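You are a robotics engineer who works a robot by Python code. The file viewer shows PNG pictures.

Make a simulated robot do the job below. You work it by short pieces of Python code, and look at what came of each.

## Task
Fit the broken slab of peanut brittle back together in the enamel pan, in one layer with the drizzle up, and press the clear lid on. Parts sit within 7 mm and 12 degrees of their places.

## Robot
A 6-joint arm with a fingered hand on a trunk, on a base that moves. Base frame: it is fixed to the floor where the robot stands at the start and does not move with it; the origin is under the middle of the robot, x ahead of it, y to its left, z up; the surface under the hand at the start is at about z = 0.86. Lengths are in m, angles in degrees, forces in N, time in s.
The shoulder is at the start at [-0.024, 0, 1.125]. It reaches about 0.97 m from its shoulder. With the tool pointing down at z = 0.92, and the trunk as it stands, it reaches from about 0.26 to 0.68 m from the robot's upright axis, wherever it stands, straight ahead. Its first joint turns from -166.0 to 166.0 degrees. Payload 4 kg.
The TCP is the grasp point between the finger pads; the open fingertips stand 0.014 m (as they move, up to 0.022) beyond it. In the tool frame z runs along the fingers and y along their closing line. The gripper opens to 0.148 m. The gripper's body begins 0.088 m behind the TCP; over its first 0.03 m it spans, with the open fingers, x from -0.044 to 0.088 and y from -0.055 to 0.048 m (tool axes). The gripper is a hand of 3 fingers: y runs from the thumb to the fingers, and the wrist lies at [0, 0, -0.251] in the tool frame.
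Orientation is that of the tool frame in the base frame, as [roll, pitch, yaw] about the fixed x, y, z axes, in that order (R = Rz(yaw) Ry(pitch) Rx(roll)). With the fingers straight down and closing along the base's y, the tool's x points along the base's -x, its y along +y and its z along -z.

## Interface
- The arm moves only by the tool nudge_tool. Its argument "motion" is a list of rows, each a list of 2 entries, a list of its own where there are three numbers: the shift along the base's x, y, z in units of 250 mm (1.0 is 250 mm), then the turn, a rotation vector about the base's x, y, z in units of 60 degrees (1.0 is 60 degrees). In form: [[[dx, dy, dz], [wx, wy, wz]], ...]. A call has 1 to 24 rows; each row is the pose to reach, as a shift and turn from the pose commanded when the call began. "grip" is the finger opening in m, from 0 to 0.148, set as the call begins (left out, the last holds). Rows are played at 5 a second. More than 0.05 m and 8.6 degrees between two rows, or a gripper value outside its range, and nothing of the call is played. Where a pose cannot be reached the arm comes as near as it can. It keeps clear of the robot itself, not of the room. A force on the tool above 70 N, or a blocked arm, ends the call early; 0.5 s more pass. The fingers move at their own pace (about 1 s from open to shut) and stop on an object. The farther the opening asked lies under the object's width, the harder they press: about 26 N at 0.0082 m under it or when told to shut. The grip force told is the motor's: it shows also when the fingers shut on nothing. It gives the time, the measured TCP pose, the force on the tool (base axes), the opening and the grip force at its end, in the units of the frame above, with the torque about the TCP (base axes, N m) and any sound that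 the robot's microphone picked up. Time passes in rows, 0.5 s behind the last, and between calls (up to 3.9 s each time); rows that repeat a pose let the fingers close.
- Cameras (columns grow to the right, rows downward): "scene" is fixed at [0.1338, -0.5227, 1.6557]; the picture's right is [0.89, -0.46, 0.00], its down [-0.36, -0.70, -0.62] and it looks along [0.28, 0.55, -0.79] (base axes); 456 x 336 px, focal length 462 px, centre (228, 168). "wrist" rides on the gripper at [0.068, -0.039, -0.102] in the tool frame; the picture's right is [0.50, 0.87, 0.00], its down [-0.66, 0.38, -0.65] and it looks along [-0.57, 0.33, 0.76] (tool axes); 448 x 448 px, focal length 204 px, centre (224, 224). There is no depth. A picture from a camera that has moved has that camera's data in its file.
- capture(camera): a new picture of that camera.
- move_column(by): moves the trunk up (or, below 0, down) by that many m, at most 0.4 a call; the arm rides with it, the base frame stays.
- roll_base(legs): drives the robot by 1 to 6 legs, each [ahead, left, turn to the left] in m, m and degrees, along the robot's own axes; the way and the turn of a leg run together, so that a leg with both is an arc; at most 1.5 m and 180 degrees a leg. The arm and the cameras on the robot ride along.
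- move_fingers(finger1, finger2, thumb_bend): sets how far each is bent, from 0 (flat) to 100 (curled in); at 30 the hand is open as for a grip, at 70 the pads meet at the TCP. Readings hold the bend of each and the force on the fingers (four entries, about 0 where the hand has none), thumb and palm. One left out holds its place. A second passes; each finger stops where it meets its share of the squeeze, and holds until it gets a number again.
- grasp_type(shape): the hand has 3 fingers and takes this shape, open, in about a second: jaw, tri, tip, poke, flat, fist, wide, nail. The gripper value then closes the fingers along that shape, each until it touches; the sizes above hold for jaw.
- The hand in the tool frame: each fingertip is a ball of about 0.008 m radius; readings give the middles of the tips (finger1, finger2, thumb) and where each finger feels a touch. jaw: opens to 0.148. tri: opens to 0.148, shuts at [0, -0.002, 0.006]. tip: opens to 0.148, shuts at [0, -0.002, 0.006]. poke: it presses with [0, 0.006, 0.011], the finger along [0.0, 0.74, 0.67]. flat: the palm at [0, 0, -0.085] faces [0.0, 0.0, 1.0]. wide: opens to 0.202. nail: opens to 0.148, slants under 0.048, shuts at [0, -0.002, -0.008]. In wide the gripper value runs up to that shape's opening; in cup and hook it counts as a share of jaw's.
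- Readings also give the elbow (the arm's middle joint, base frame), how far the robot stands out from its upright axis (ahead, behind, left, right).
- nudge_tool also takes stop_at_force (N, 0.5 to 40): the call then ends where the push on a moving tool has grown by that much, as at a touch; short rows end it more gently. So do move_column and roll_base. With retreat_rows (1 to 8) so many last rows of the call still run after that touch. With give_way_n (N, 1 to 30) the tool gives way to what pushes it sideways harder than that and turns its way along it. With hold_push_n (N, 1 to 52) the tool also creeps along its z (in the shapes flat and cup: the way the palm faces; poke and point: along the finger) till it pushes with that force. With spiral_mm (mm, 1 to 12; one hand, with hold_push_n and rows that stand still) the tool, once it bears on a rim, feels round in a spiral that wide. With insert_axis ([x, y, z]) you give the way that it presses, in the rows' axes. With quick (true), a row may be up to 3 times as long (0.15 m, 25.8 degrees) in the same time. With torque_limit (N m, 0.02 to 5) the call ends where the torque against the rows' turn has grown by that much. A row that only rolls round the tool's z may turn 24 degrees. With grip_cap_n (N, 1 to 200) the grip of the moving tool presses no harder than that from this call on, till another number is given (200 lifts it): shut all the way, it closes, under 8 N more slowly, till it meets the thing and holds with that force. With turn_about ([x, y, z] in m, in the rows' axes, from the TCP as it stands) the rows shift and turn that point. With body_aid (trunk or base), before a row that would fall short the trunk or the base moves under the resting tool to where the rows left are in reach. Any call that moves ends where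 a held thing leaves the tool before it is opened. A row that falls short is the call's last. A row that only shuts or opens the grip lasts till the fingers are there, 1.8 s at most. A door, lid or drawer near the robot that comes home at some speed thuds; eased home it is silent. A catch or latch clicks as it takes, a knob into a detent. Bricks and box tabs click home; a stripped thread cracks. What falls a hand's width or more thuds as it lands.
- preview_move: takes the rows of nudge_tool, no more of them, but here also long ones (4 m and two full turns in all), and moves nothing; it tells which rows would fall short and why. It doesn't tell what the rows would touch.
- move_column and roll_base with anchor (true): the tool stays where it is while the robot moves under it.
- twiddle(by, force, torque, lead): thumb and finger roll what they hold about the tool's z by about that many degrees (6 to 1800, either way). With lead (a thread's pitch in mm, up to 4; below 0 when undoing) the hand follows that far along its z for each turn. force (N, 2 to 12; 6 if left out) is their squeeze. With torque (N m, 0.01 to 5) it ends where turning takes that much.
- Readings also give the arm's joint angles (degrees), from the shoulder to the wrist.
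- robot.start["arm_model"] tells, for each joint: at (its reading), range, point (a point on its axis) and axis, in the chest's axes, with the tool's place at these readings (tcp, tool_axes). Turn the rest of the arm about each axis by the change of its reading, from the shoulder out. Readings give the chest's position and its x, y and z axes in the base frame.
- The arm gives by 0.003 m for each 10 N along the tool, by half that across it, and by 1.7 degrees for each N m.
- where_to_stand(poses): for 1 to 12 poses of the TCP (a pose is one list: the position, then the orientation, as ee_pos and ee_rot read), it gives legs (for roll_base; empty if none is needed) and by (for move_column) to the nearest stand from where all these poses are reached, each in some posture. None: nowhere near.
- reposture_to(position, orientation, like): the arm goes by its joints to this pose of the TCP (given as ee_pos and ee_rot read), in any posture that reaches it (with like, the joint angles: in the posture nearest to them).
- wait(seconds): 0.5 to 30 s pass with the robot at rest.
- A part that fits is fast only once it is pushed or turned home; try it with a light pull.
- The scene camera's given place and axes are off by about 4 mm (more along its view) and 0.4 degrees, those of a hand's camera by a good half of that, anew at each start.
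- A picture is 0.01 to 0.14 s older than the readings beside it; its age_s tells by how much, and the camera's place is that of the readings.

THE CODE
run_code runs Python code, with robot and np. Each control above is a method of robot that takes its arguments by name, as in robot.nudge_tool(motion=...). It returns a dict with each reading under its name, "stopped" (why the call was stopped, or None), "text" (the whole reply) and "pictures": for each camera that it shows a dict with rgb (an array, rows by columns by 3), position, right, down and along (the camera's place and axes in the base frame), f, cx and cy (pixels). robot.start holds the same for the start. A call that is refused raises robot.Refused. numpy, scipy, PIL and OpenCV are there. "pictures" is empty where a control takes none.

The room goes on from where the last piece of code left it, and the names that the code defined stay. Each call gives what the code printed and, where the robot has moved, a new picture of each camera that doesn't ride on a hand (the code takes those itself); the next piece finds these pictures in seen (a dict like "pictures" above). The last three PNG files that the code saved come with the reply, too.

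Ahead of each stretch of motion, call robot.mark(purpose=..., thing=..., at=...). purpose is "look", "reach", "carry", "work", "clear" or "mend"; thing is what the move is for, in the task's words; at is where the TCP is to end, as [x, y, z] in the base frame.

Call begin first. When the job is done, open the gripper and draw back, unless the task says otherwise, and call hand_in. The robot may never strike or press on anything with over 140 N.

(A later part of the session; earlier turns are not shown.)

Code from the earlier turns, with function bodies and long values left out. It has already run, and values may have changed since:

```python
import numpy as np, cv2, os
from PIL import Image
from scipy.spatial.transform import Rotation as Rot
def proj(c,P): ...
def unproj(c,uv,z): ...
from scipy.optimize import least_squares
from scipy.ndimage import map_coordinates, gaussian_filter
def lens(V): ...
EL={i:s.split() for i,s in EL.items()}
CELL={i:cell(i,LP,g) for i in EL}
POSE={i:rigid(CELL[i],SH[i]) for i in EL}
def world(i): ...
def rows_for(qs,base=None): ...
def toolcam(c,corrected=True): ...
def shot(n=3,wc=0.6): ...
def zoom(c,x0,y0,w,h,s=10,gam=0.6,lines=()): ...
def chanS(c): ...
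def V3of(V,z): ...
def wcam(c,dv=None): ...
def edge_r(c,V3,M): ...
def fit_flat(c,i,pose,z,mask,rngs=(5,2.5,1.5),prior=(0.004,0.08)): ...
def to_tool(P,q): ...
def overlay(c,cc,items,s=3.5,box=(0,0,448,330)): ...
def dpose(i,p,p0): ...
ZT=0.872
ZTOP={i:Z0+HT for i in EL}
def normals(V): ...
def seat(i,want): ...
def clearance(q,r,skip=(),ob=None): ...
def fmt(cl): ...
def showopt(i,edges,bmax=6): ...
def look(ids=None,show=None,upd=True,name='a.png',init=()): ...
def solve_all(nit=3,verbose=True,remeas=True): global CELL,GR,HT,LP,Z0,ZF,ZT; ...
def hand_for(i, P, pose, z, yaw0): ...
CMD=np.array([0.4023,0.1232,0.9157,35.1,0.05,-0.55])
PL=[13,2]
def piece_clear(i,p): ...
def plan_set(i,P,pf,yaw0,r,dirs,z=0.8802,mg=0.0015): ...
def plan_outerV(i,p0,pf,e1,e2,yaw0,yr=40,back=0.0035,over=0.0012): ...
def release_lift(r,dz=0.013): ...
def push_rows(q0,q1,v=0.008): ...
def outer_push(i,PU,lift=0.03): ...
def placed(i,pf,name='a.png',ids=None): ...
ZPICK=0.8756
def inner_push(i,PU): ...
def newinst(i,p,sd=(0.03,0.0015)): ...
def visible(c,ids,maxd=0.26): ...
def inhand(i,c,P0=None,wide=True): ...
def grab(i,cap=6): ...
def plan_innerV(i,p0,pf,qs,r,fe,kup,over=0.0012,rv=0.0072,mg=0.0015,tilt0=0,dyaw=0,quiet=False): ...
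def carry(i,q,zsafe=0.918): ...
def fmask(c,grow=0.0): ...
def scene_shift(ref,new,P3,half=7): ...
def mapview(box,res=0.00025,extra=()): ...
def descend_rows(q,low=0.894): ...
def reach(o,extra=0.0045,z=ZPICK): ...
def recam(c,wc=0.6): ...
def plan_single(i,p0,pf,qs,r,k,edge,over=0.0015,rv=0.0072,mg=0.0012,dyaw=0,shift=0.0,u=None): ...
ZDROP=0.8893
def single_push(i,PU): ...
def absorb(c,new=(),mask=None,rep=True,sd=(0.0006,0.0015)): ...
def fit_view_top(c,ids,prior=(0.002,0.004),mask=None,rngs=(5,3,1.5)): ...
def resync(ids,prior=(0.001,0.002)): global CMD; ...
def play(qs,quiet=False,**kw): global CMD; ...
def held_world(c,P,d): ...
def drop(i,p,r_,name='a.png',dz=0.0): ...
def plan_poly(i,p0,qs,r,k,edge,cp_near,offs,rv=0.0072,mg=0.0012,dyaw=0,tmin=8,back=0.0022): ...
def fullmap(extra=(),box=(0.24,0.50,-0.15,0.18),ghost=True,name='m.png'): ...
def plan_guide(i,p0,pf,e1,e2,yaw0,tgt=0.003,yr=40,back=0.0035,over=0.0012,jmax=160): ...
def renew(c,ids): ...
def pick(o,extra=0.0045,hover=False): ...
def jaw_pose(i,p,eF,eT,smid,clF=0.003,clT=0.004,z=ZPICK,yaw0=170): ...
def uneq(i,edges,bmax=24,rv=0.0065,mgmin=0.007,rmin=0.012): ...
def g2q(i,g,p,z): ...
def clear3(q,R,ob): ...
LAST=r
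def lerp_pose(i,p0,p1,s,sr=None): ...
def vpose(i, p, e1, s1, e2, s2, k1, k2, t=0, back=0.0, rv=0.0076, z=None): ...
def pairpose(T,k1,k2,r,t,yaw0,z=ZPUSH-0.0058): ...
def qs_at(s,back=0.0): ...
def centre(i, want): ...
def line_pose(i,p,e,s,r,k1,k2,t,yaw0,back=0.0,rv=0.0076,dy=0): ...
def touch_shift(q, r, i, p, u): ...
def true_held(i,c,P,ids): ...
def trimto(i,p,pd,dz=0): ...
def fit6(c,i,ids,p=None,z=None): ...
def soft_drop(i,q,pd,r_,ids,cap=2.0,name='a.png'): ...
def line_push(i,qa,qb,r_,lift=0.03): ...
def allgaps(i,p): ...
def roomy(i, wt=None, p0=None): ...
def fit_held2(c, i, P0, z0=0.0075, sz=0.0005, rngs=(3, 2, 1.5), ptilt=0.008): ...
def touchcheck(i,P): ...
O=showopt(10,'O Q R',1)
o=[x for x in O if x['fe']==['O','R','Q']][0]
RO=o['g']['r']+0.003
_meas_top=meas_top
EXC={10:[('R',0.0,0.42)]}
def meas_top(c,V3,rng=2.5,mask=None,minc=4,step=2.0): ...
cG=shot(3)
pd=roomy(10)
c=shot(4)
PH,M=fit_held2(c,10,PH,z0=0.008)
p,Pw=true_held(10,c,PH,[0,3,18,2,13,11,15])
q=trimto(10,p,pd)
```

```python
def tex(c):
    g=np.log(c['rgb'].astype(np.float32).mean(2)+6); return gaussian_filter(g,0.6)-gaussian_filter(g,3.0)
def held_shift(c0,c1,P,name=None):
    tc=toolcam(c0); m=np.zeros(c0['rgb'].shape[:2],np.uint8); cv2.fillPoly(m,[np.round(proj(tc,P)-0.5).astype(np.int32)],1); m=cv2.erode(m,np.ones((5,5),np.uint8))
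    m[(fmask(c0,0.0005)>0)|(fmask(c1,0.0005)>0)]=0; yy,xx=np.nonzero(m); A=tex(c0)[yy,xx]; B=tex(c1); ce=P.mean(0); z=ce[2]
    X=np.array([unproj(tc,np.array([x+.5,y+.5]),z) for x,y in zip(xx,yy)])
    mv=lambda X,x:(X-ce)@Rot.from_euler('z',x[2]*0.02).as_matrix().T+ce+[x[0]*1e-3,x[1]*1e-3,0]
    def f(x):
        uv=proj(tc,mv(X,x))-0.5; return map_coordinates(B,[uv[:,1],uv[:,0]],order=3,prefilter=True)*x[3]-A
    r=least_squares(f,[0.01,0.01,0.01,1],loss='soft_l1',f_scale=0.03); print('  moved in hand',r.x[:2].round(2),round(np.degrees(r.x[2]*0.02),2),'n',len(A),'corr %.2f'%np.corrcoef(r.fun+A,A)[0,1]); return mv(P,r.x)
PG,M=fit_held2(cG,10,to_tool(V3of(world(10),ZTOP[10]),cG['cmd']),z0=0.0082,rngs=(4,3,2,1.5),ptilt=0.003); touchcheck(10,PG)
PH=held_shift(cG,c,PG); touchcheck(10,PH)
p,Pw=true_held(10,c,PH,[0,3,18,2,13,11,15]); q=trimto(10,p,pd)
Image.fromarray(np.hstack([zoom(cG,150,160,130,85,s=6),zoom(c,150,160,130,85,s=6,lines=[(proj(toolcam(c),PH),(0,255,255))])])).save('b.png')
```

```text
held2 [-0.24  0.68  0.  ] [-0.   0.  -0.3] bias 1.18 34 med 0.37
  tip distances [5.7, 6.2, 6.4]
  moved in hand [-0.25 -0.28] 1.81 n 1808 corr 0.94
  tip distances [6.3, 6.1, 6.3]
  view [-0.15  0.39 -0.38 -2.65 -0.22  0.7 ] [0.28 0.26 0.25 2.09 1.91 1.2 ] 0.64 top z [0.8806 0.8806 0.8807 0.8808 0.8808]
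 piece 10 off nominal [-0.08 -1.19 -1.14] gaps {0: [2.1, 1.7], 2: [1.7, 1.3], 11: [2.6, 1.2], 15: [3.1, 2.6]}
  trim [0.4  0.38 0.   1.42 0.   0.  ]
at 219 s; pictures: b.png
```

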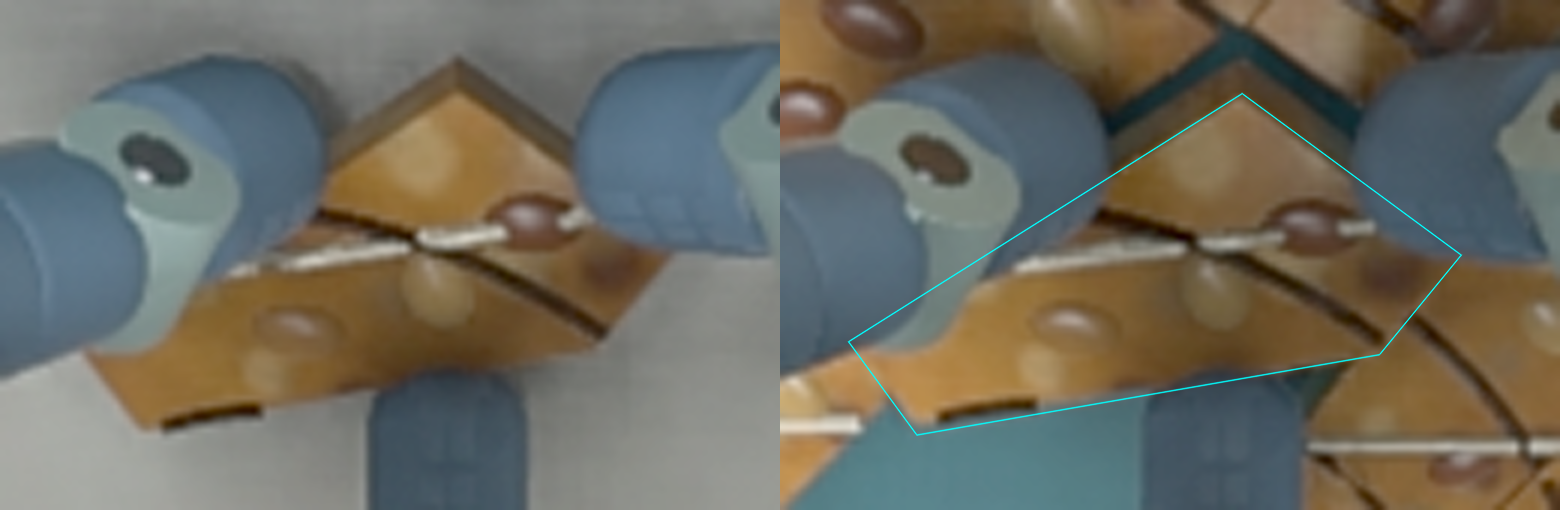

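```python
c=soft_drop(10,q,pd,RO,[0,3,18,2,13,11,15])
pp=fit6(c,10,[0,3,18,2,13,11,15])
```

```text
t 219.2 stop None cmd [0.3973, 0.0934, 0.8893, 40.6082, 0.0, 0.0] err [-0.9, 0.5, 0.0, 0.2, -0.2, -0.1] F [0.1, 0.4, 0.6] w 0.0338 gf 2.6 bend [61.0, 61.0, 61.0] ff [1.9, 3.4, 0.1, 0.0, 3.0, 0.0] j7 47.1
    touch: [[0.0153, 0.0111, 0.0054], [-0.017, 0.0091, 0.0062], [-0.0029, -0.02, 0.0059]]
t 219.9 stop None cmd [0.3973, 0.0934, 0.8893, 40.6082, 0.0, 0.0] err [-0.8, 0.5, 0.1, 0.2, -0.2, -0.1] F [0.4, -0.7, 0.3] w 0.0379 gf 0.2 bend [60.0, 60.0, 60.0] ff [0.1, 0.0, 0.1, 0.0, 0.0, 0.0] j7 47.1
  landed [ 0.22 -0.93  0.93] [1.33 0.23 0.26] 48 0.69
 piece 10 off nominal [ 0.61 -2.    1.21] gaps {0: [1.3, 1.5], 2: [2.1, 2.4], 11: [2.6, 3.5], 15: [2.0, 2.8]}
  view [-0.7  0.1 -0.2 -2.8 -0.1  0.4] 6dof [-0.2 -0.3 -0.5] [-2.   0.4 -0.6] sd [0.2 0.5 0.8 0.8 0.5 0.4] z [0.8701 0.8711 0.8716 0.8714 0.8709] 48
  flat [-0.03  0.06 -0.26] 48 0.79
 piece 10 off nominal [ 0.58 -1.94  0.95] gaps {0: [1.3, 1.5], 2: [2.1, 2.3], 11: [2.6, 3.3], 15: [2.1, 2.7]}
at 220 s; pictures: scene, a.png
```

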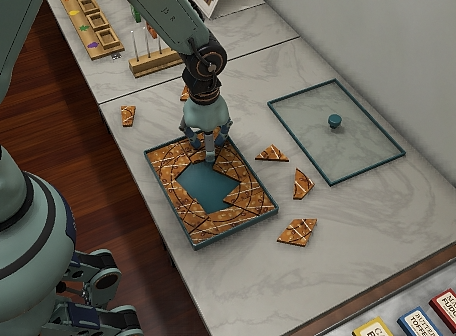

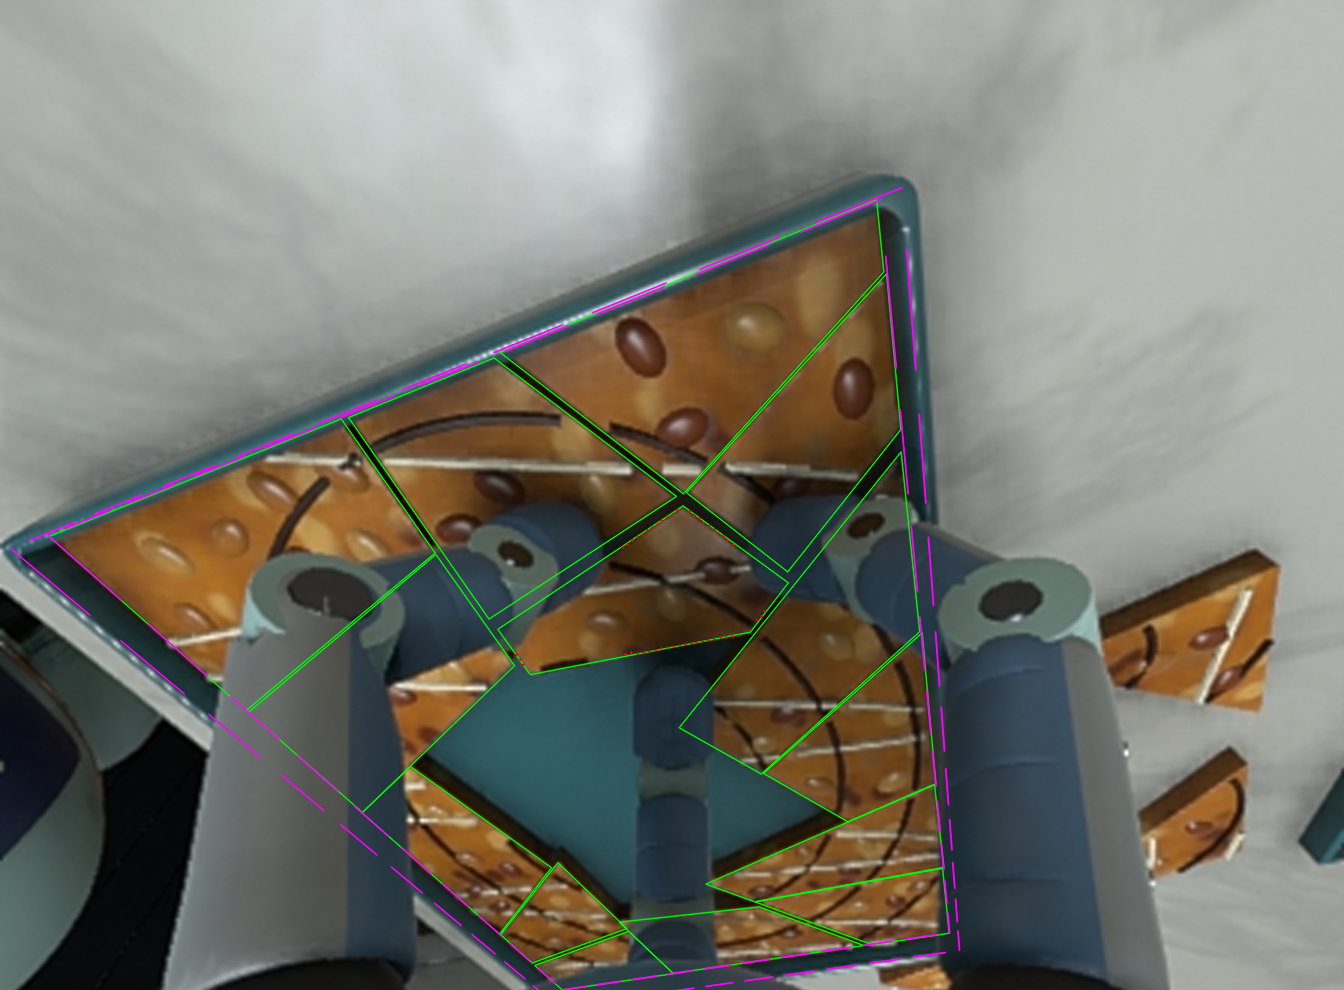

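```python
POSE[10]=pp
PU=plan_poly(10,pp,CMD,RO,1,'R',(0.383,0.075),[(0,0.0018),(-0.0002,0.0034),(-0.0003,0.0043)])
for q in PU['rows'][:4]: print(fmt(clearance(q,RO)))
t=robot.preview_move(motion=rows_for(PU['rows']))['text']; print(t[:200])
if t.startswith('every'):
    r=single_push(10,PU); pf=seat(10,{11:0,2:1.5}); c=placed(10,pf); absorb(c,new=[10,11])
```

```text
poly tilt 11 slide -5.9 [(2.7, 15), (5.2, 0), (2.7, 11)]
[(2.8, 15), (2.8, 10), (2.8, 11)]
[(2.7, 15), (1.2, 10), (2.7, 11)]
[(2.7, 15), (-0.8, 10), (2.7, 11)]
[(2.7, 15), (-2.3, 10), (2.7, 11)]
every row is in reach
fingertips at the last pose, as now bent (base frame): [[0.417, 0.1, 0.907], [0.381, 0.069, 0.906], [0.373, 0.114, 0.907]]
t 222.6 stop None cmd [0.3906, 0.094, 0.9124, 40.6082, 2.0752, -0.7305] err [-0.5, 0.5, -0.4, 0.1, -0.1, 0.1] F [0.1, 0.7, 0.2] w 0.0386 gf 0.2 bend [60.0, 59.0, 59.0] ff [0.1, 0.0, 0.0, 0.0, 0.1, 0.0] j7 41.8
  see 0 [ 0.35 -0.36 -0.07] [0.18 0.14 0.16] 65 0.25 *
  see 1 [ 0.41  0.23 -0.66] [0.39 0.2  0.35] 56 0.45 *
  see 2 [ 0.26 -0.53  0.39] [0.86 3.7  1.94] 19 0.3 
  see 3 [ 0.49 -0.74 -0.31] [1.18 0.26 0.29] 29 0.44 
  see 4 [-0.04 -0.44  0.05] [0.55 0.17 0.21] 45 0.36 *
  see 6 [ 0.52 -0.37 -0.66] [1.06 0.62 0.54] 35 0.36 
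  see 8 [-0.25  0.18  0.23] [0.66 0.61 0.33] 37 0.29 
  see 9 [ 0.67 -0.72  0.07] [1.28 0.73 0.72] 42 0.61 
  see 10 [ 1.47 -0.01 -0.03] [0.73 0.18 0.17] 40 0.21 
  see 11 [ 0.03  0.24 -0.1 ] [0.44 0.13 0.25] 61 0.46 *
  see 15 [ 0.49 -0.37  0.16] [0.29 0.09 0.09] 93 0.26 *
  see 16 [ 0.41 -0.39 -0.86] [0.85 0.47 0.53] 28 0.53 
  see 18 [ 0.37 -0.62 -0.02] [0.34 0.13 0.11] 60 0.3 *
slab 262.0 181.0 g 0.41+-0.05 z0 0.8603 h 6.71 zf 0.8648 bt [-0.39  0.18] dM [-0.5  1.1 -3.  -3.8  2.1 -4.1] med 0.42 maxshape 0.14
  view [-0.5  0.6 -0.2 -1.9 -0.7  1.2]
 piece 0 off nominal [ 0.55 -2.59  0.27] gaps {'TOP': [0.3, 0.6], 3: [0.4, 0.8], 10: [3.4, 3.4], 15: [3.2, 3.4]}
 piece 1 off nominal [-0.81  0.97  0.05] gaps {'BOT': [0.0, 0.1], 2: [0.2, 0.0], 16: [0.6, 0.8]}
 piece 2 off nominal [-0.76  0.4   0.28] gaps {'BOT': [0.1, 0.3], 1: [0.0, 0.2], 10: [2.6, 2.6], 11: [1.4, 1.4], 13: [0.4, 0.8]}
 piece 3 off nominal [ 1.03 -2.02 -0.09] gaps {'TOP': [-0.1, -0.2], 0: [0.8, 0.4], 8: [0.2, -0.2]}
 piece 8 off nominal [ 0.83 -1.48  0.53] gaps {'TOP': [-0.1, 0.4], 3: [-0.2, 0.2], 6: [0.1, 0.6]}
 piece 10 off nominal [0.94 1.27 0.19] gaps {0: [3.4, 3.4], 2: [2.6, 2.6], 11: [0.5, 0.5], 15: [0.6, 0.7]}
 piece 11 off nominal [-0.36  0.56  0.18] gaps {'LEFT': [-0.2, -0.1], 2: [1.4, 1.4], 10: [0.5, 0.5], 13: [1.3, 1.4], 18: [1.3, 1.3]}
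 piece 13 off nominal [-0.88  0.17 -0.01] gaps {'LEFT': [0.3, 0.3], 'BOT': [0.0, 0.0], 2: [0.8, 0.4], 11: [1.4, 1.3]}
 piece 15 off nominal [0.79 1.17 0.02] gaps {'TOP': [0.1, 0.1], 0: [3.4, 3.2], 10: [0.7, 0.6], 18: [0.4, 0.3]}
 piece 18 off nominal [0.37 0.38 0.09] gaps {'TOP': [0.5, 0.5], 'LEFT': [-0.0, 0.1], 11: [1.3, 1.3], 15: [0.3, 0.4]}
at 223 s; pictures: scene, a.png
```

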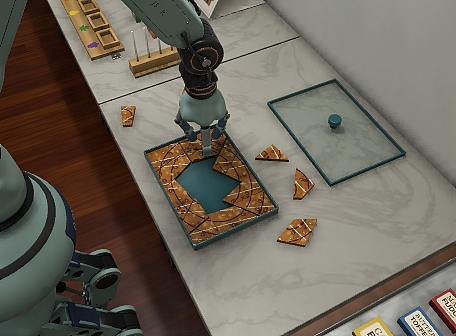

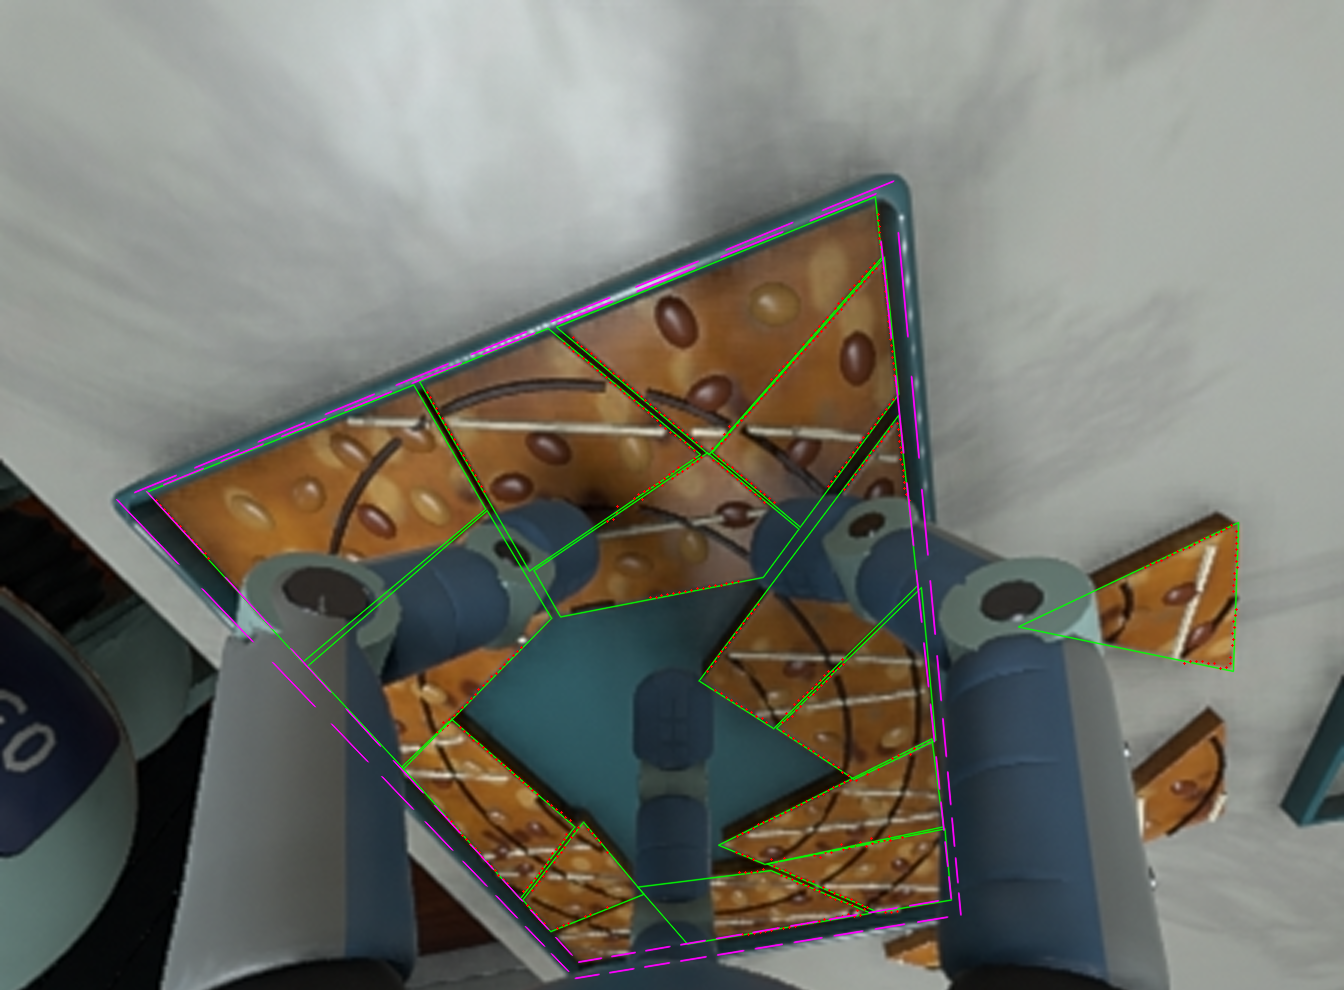

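```python
O=showopt(5,'A C E',3); pd=roomy(5)
fullmap([(O[0]['qs'],O[0]['g']['r'],(255,0,0))]); O12=showopt(12,'G H J',1)
```

```text
0 ['E', 'A', 'C'] b23 r25.4 mg22 com8 yaw 58->-48 pick [(49.3, 4), (36.8, 7), (35.2, 'TOP')] place [(2.5, 9), (2.5, 16), (16.1, 8)]
1 ['C', 'E', 'A'] b23 r25.4 mg22 com8 yaw 178->72 pick [(31.0, 'TOP'), (49.3, 4), (43.4, 7)] place [(16.1, 8), (2.5, 9), (2.5, 16)]
2 ['E', 'A', 'C'] b22 r25.4 mg23 com7 yaw 61->-45 pick [(47.0, 4), (38.6, 7), (34.4, 'TOP')] place [(2.5, 9), (2.5, 16), (16.7, 8)]
3 ['C', 'E', 'A'] b22 r25.4 mg23 com7 yaw 181->75 pick [(30.1, 'TOP'), (47.0, 4), (44.9, 7)] place [(16.7, 8), (2.5, 9), (2.5, 16)]
 piece 5 off nominal [-0.35 -0.39 -0.17] gaps {6: [1.2, 1.2], 8: [1.2, 0.9], 9: [0.9, 0.9], 16: [0.9, 0.9]}
0 ['J', 'H', 'G'] b27 r25.8 mg17 com3 yaw 24->174 pick [(122.7, 'TOP'), (85.2, 'LEFT'), (110.8, 17)] place [(23.0, 0), (2.5, 3), (2.5, 8)]
1 ['J', 'H', 'G'] b27 r25.7 mg18 com3 yaw 27->177 pick [(124.6, 'TOP'), (83.6, 'LEFT'), (109.4, 17)] place [(24.4, 0), (2.5, 3), (2.5, 8)]
at 223 s; pictures: m.png
```

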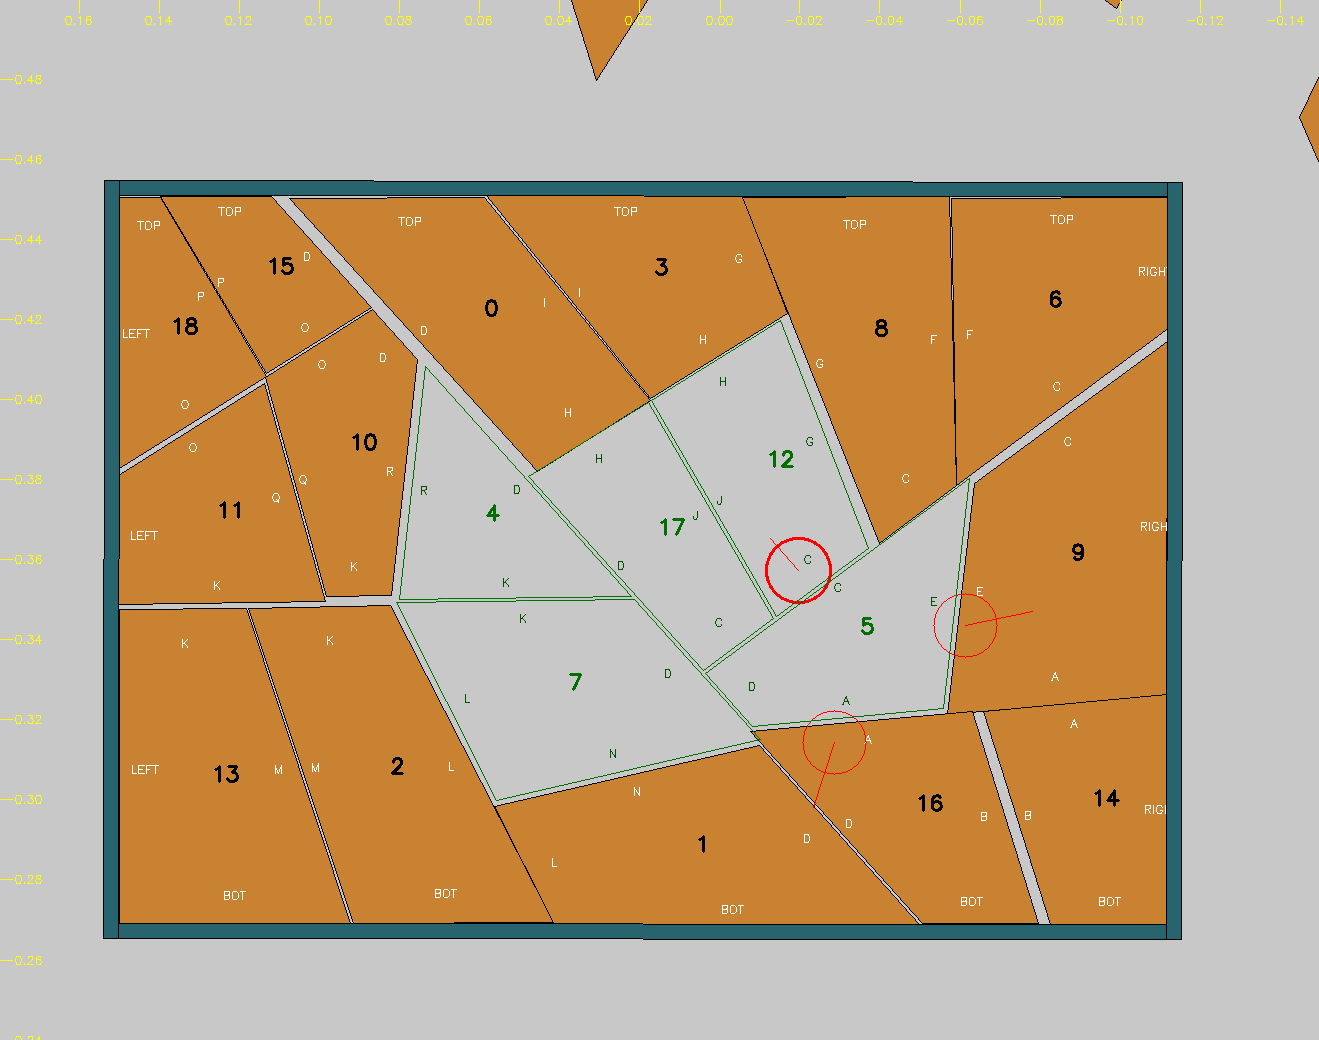

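```python
def pick2(o,extra=0.0045):
    global cG,PG
    i=o['i']; rest=[j for j in EL if j not in PL]
    r=reach(o,extra=extra,z=ZPICK)
    if r['stopped']: return None
    cP=look(rest,upd=False); p,f=fit_flat(wcam(cP),i,POSE[i],ZTOP[i],fmask(cP,-0.0005),rngs=(4,2.5,1.5))
    if np.abs(dpose(i,p,POSE[i])).max()<1.6: absorb(cP,rep=False)
    else: POSE[i]=p
    if max(r['finger forces'])>2.0: print('finger presses on something'); return None
    r=grab(i); cG=shot(4); PG,M=fit_held2(cG,i,to_tool(V3of(world(i),ZTOP[i]),CMD),z0=0.0082,rngs=(4,3,2,1.5),ptilt=0.003); touchcheck(i,PG)
    Image.fromarray(overlay(cG,toolcam(cG),[(PG,(0,255,255),M)],4,(100,80,350,280))).save('b.png'); return PG
def hover_check(i,pd,ids):
    c=shot(4); P=held_shift(cG,c,PG); touchcheck(i,P); p,Pw=true_held(i,c,P,ids); q=trimto(i,p,pd)
    Image.fromarray(overlay(c,wcam(c),[(V3of(world(j),ZT),(0,255,0),None) for j in PL]+[(c['tR'].apply(P)+c['tp'],(0,255,255),None)],3)).save('a.png'); return c,P,p,q
o=O[2]; PH=pick2(o); RO=o['g']['r']+0.003
```

```text
t 224.9 stop None cmd [0.535, -0.0805, 0.8756, 61.4855, 0.0, 0.0] err [-1.5, -0.4, 1.2, -0.1, -0.2, 0.0] F [-0.2, 0.1, -1.4] w 0.0436 gf 0.0 bend [58.0, 58.0, 58.0] ff [0.1, 0.0, 0.0, 0.0, 0.1, 0.0] j7 7.8
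  see 5 [ 0.29 -0.03  0.64] [0.23 0.15 0.15] 104 0.58 *
  see 7 [-0.03  0.54  0.  ] [0.85 0.49 0.36] 47 0.54 
slab 262.0 181.1 g 0.41+-0.05 z0 0.8603 h 6.73 zf 0.8647 bt [-0.38  0.17] dM [-0.5  1.1 -3.  -3.9  2.1 -4.1] med 0.42 maxshape 0.25
  view [-0.1  0.3  0.3 -0.2  1.3 -2.1]
t 226.0 stop None cmd [0.535, -0.0805, 0.8756, 61.4855, 0.0, 0.0] err [-1.7, -0.3, 1.5, -0.1, -0.3, -0.1] F [-0.3, 0.2, 0.0] w 0.0366 gf 5.8 bend [61.0, 61.0, 60.0] ff [4.5, 4.9, 0.1, 0.1, 5.1, 0.0] j7 7.8
    touch: [[0.0192, 0.0079, 0.006], [-0.0171, 0.0076, 0.0064], [-0.0017, -0.0202, 0.0061]]
[[0.0218, 0.0131, 0.0045], [-0.021, 0.0129, 0.0058], [0.001, -0.0258, 0.0062]]
  held2 [-0.99 -1.04 -0.01] [-0.   0.  -1.7] bias 0.80 77 med 0.54
  tip distances [5.3, 5.8, 6.1]
at 226 s; pictures: scene, a.png, b.png
```

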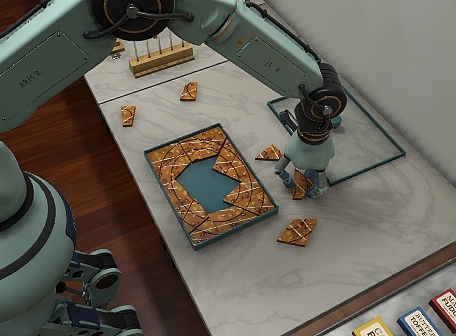

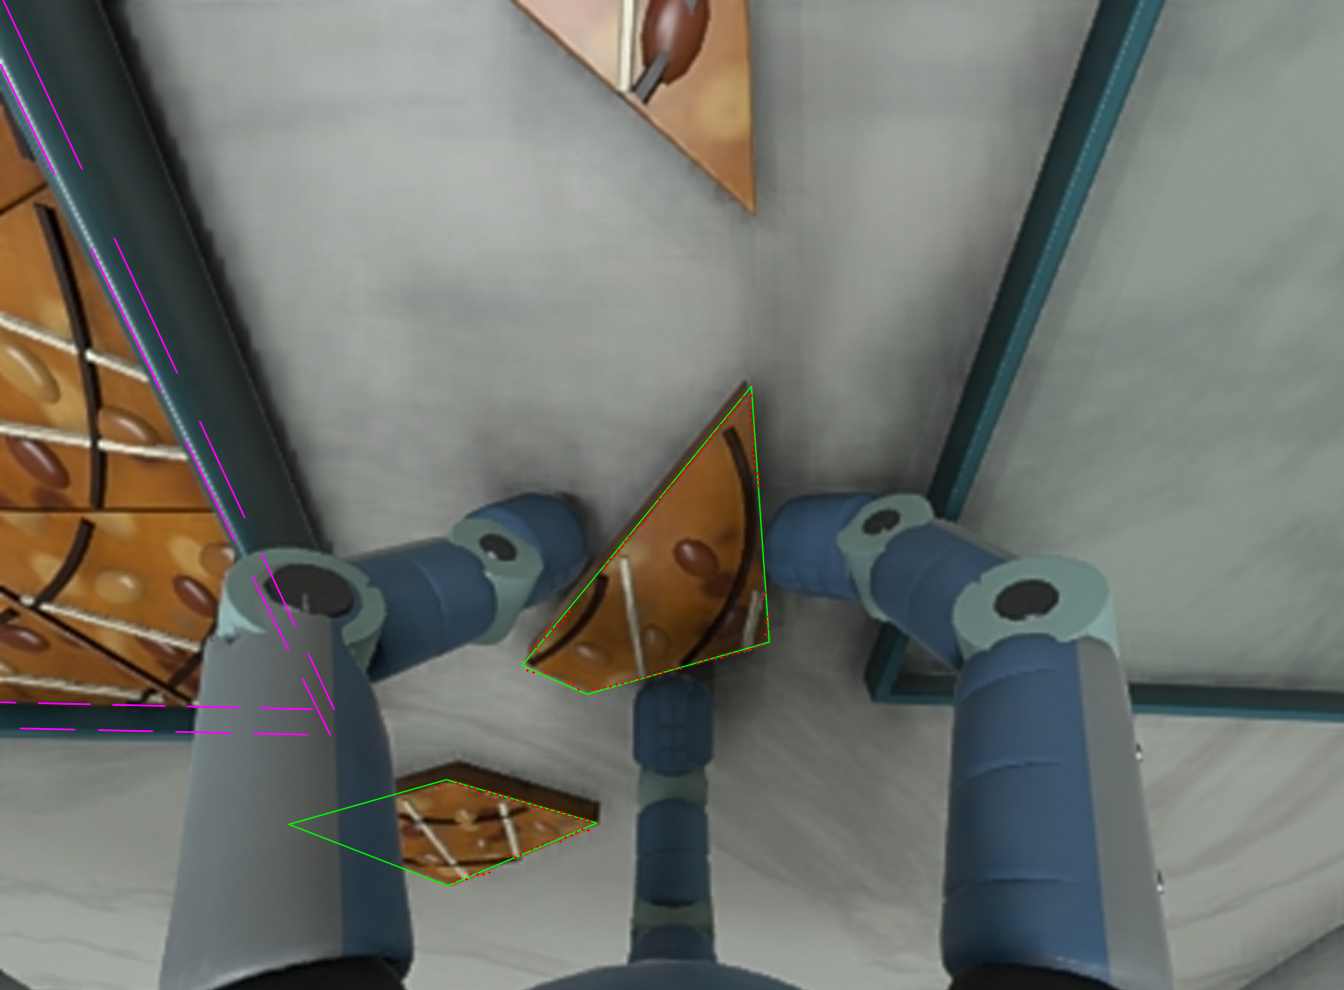

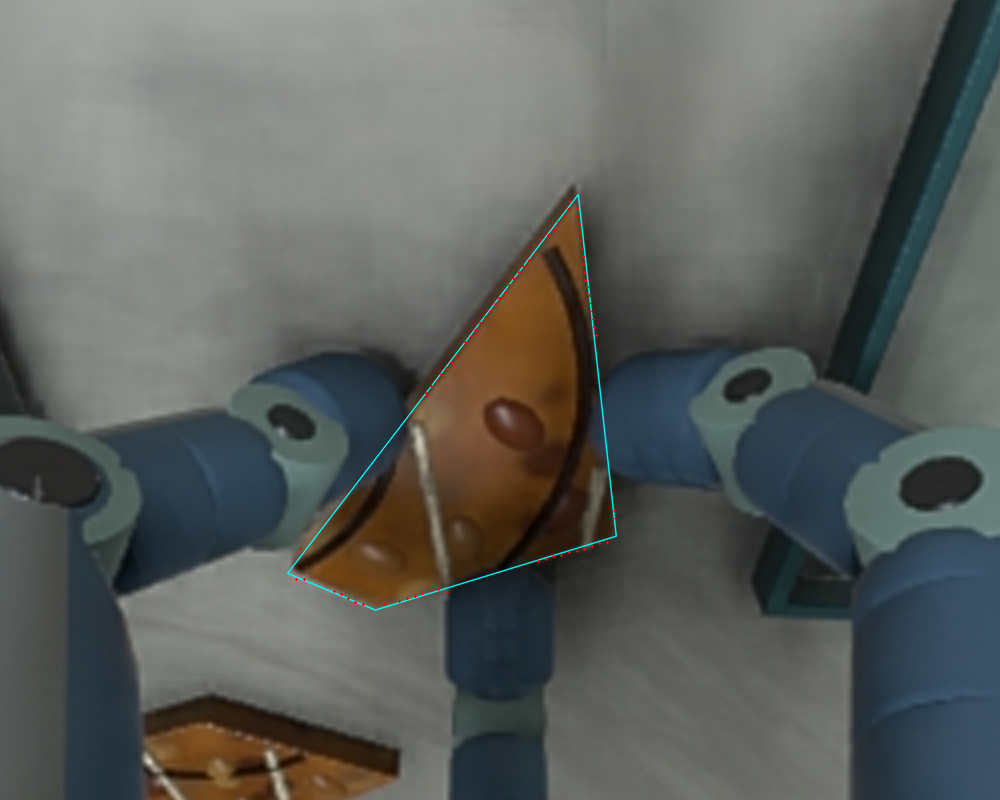

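```python
pd=roomy(5,{8:-0.4,6:-0.4}); q=hand_for(5,PG,pd,ZDROP,o['qs'][3]); print(fmt(clearance(q,RO,skip=[5])))
r=carry(5,q); c,PH,p,q=hover_check(5,pd,[8,6,9,16,14,1,3])
Pq,M=fit_held2(c,5,PH,z0=0.008,ptilt=0.003); true_held(5,c,Pq,[8,6,9,16,14,1,3])
Image.fromarray(zoom(c,150,110,150,140,s=8,lines=[(proj(toolcam(c),PH),(0,255,255)),(proj(toolcam(c),PH+[0,0,0.0067]),(255,255,0))])).save('b.png')
```

```text
piece 5 off nominal [-0.15 -0.28 -0.17] gaps {6: [1.0, 0.9], 8: [0.9, 0.6], 9: [1.0, 1.1], 16: [1.0, 1.0]}
[(2.8, 9), (2.8, 16), (14.7, 8)]
t 230.3 stop None cmd [0.3385, -0.0389, 0.8893, -47.2214, 0.0, 0.0] err [-0.8, 0.2, -0.7, 0.2, -0.1, 0.1] F [-0.7, 0.1, 0.2] w 0.0367 gf 6.4 bend [61.0, 61.0, 60.0] ff [4.3, 4.7, 0.0, 0.0, 5.6, 0.1] j7 108.7
    touch: [[0.0187, 0.008, 0.0061], [-0.0174, 0.0078, 0.0057], [-0.002, -0.0206, 0.0077]]
  moved in hand [-0.08 -0.4 ] 0.41 n 2964 corr 0.78
  tip distances [5.6, 5.4, 5.8]
  view [-0.49  0.6  -0.14 -0.16 -0.17  1.27] [0.18 0.17 0.08 1.21 1.41 0.54] 0.38 top z [0.881  0.881  0.8811 0.881 ]
 piece 5 off nominal [-0.47  0.48 -0.42] gaps {6: [1.0, 0.9], 8: [0.9, 0.5], 9: [1.8, 1.6], 16: [0.9, 0.7]}
  trim [ 0.35 -0.77  0.    0.25  0.    0.  ]
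  held2 [ 0.5  -0.01  0.01] [-0.  0.  0.] bias 0.32 80 med 0.37
  view [-0.5   0.6  -0.14 -0.17 -0.2   1.29] [0.18 0.17 0.08 1.21 1.43 0.54] 0.37 top z [0.8812 0.8812 0.8812 0.8812]
 piece 5 off nominal [-0.13  0.12 -0.43] gaps {6: [0.9, 0.9], 8: [0.9, 0.4], 9: [1.5, 1.3], 16: [1.2, 1.0]}
at 230 s; pictures: scene, a.png, b.png
```

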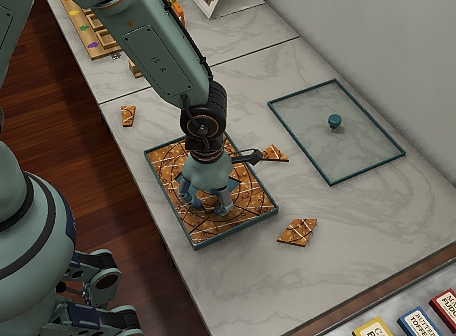

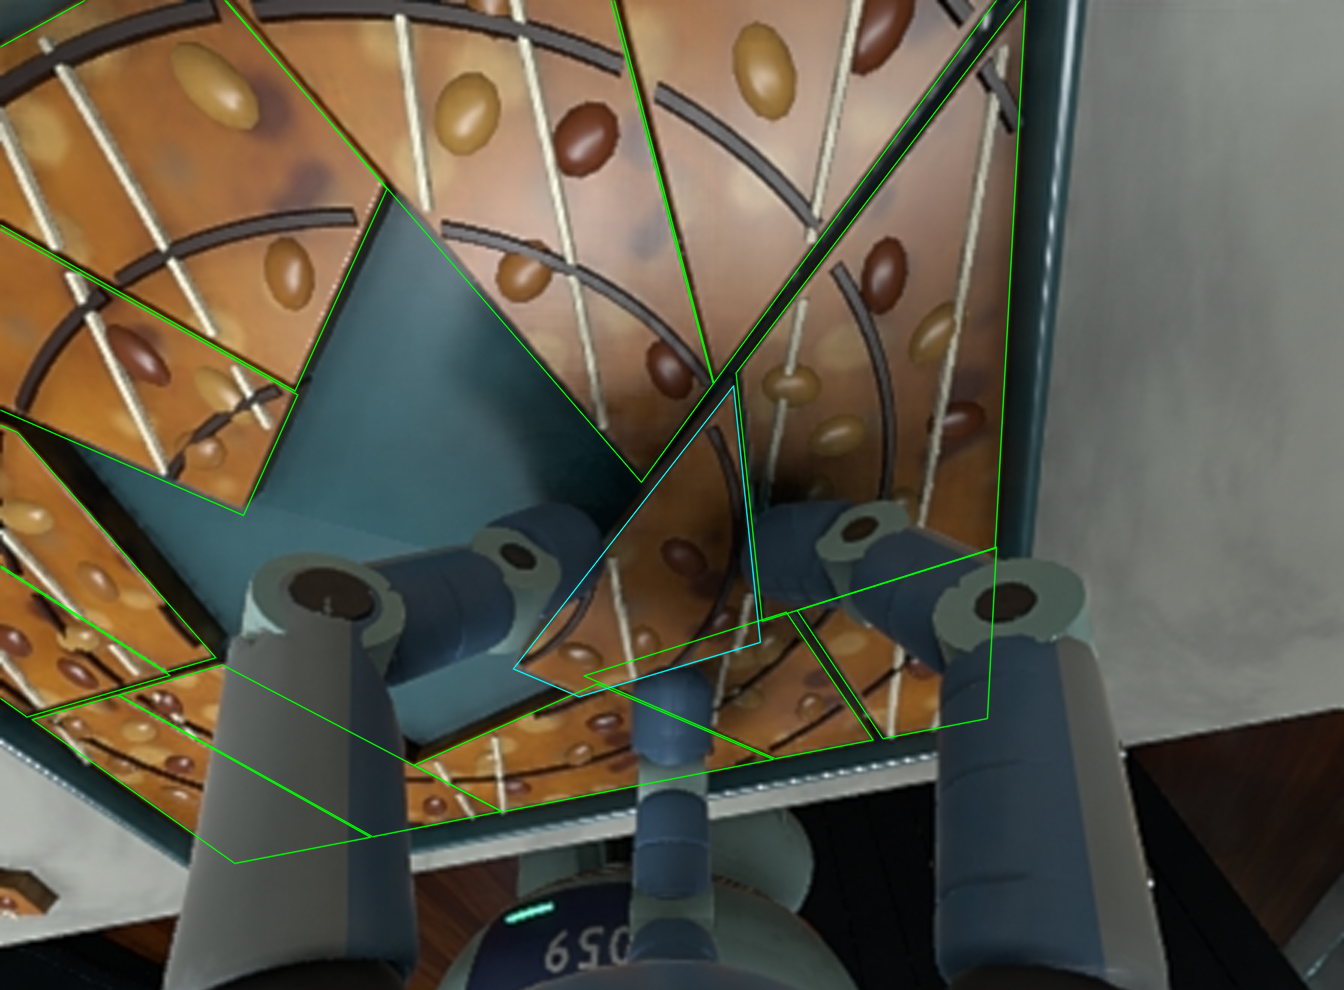

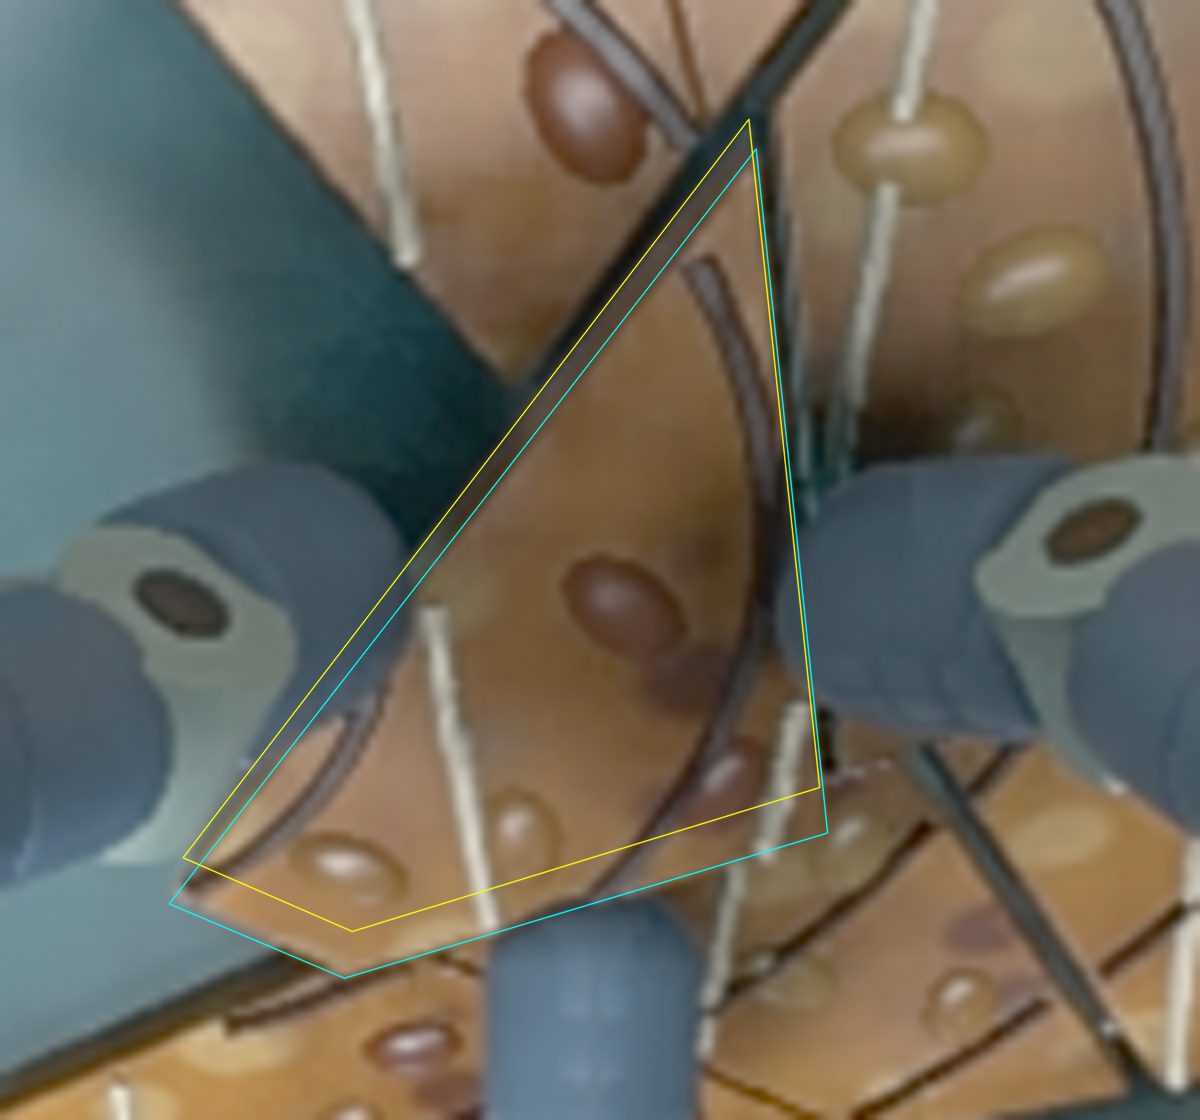

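```python
q=CMD+[0.0002,-0.00055,0,0.25,0,0]
c=soft_drop(5,q,pd,RO,[8,6,9,16,14,1,3])
pp=fit6(c,5,[8,6,9,16,14,1,3])
Image.fromarray(zoom(c,150,110,150,140,s=8)).save('b.png')
```

```text
t 231.0 stop None cmd [0.3387, -0.0394, 0.8893, -46.9714, 0.0, 0.0] err [-1.0, 0.7, -0.5, -0.0, -0.1, 0.1] F [0.7, -0.7, -1.2] w 0.0363 gf 2.3 bend [60.0, 61.0, 60.0] ff [1.8, 2.3, 0.0, 0.0, 3.1, 0.0] j7 108.6
    touch: [[0.0191, 0.0078, 0.006], [-0.0185, 0.0075, 0.0068], [-0.0009, -0.0209, 0.0074]]
t 231.7 stop None cmd [0.3387, -0.0394, 0.8893, -46.9714, 0.0, 0.0] err [-1.0, 0.7, -0.5, -0.0, -0.1, 0.1] F [0.3, -0.3, 0.7] w 0.0398 gf 0.0 bend [59.0, 59.0, 59.0] ff [0.0, 0.0, 0.0, 0.1, 0.0, 0.0] j7 108.6
  landed [-0.35  0.9  -1.65] [0.24 0.11 0.18] 88 0.4
 piece 5 off nominal [-0.5   0.62 -1.82] gaps {6: [2.0, 1.8], 8: [1.8, 0.8], 9: [2.4, 0.7], 16: [1.6, 0.2]}
  view [-0.9  1.   0.1 -0.3 -1.1 -0.7] 6dof [ 0.8 -0.1  1.6] [-0.6 -1.2  0.1] sd [0.4 0.1 0.8 0.5 0.9 0.2] z [0.8726 0.8724 0.873  0.8743] 89
  flat [ 0. -0. -0.] 88 0.44
 piece 5 off nominal [-0.49  0.62 -1.82] gaps {6: [2.0, 1.8], 8: [1.8, 0.8], 9: [2.4, 0.7], 16: [1.6, 0.2]}
at 232 s; pictures: scene, a.png, b.png
```

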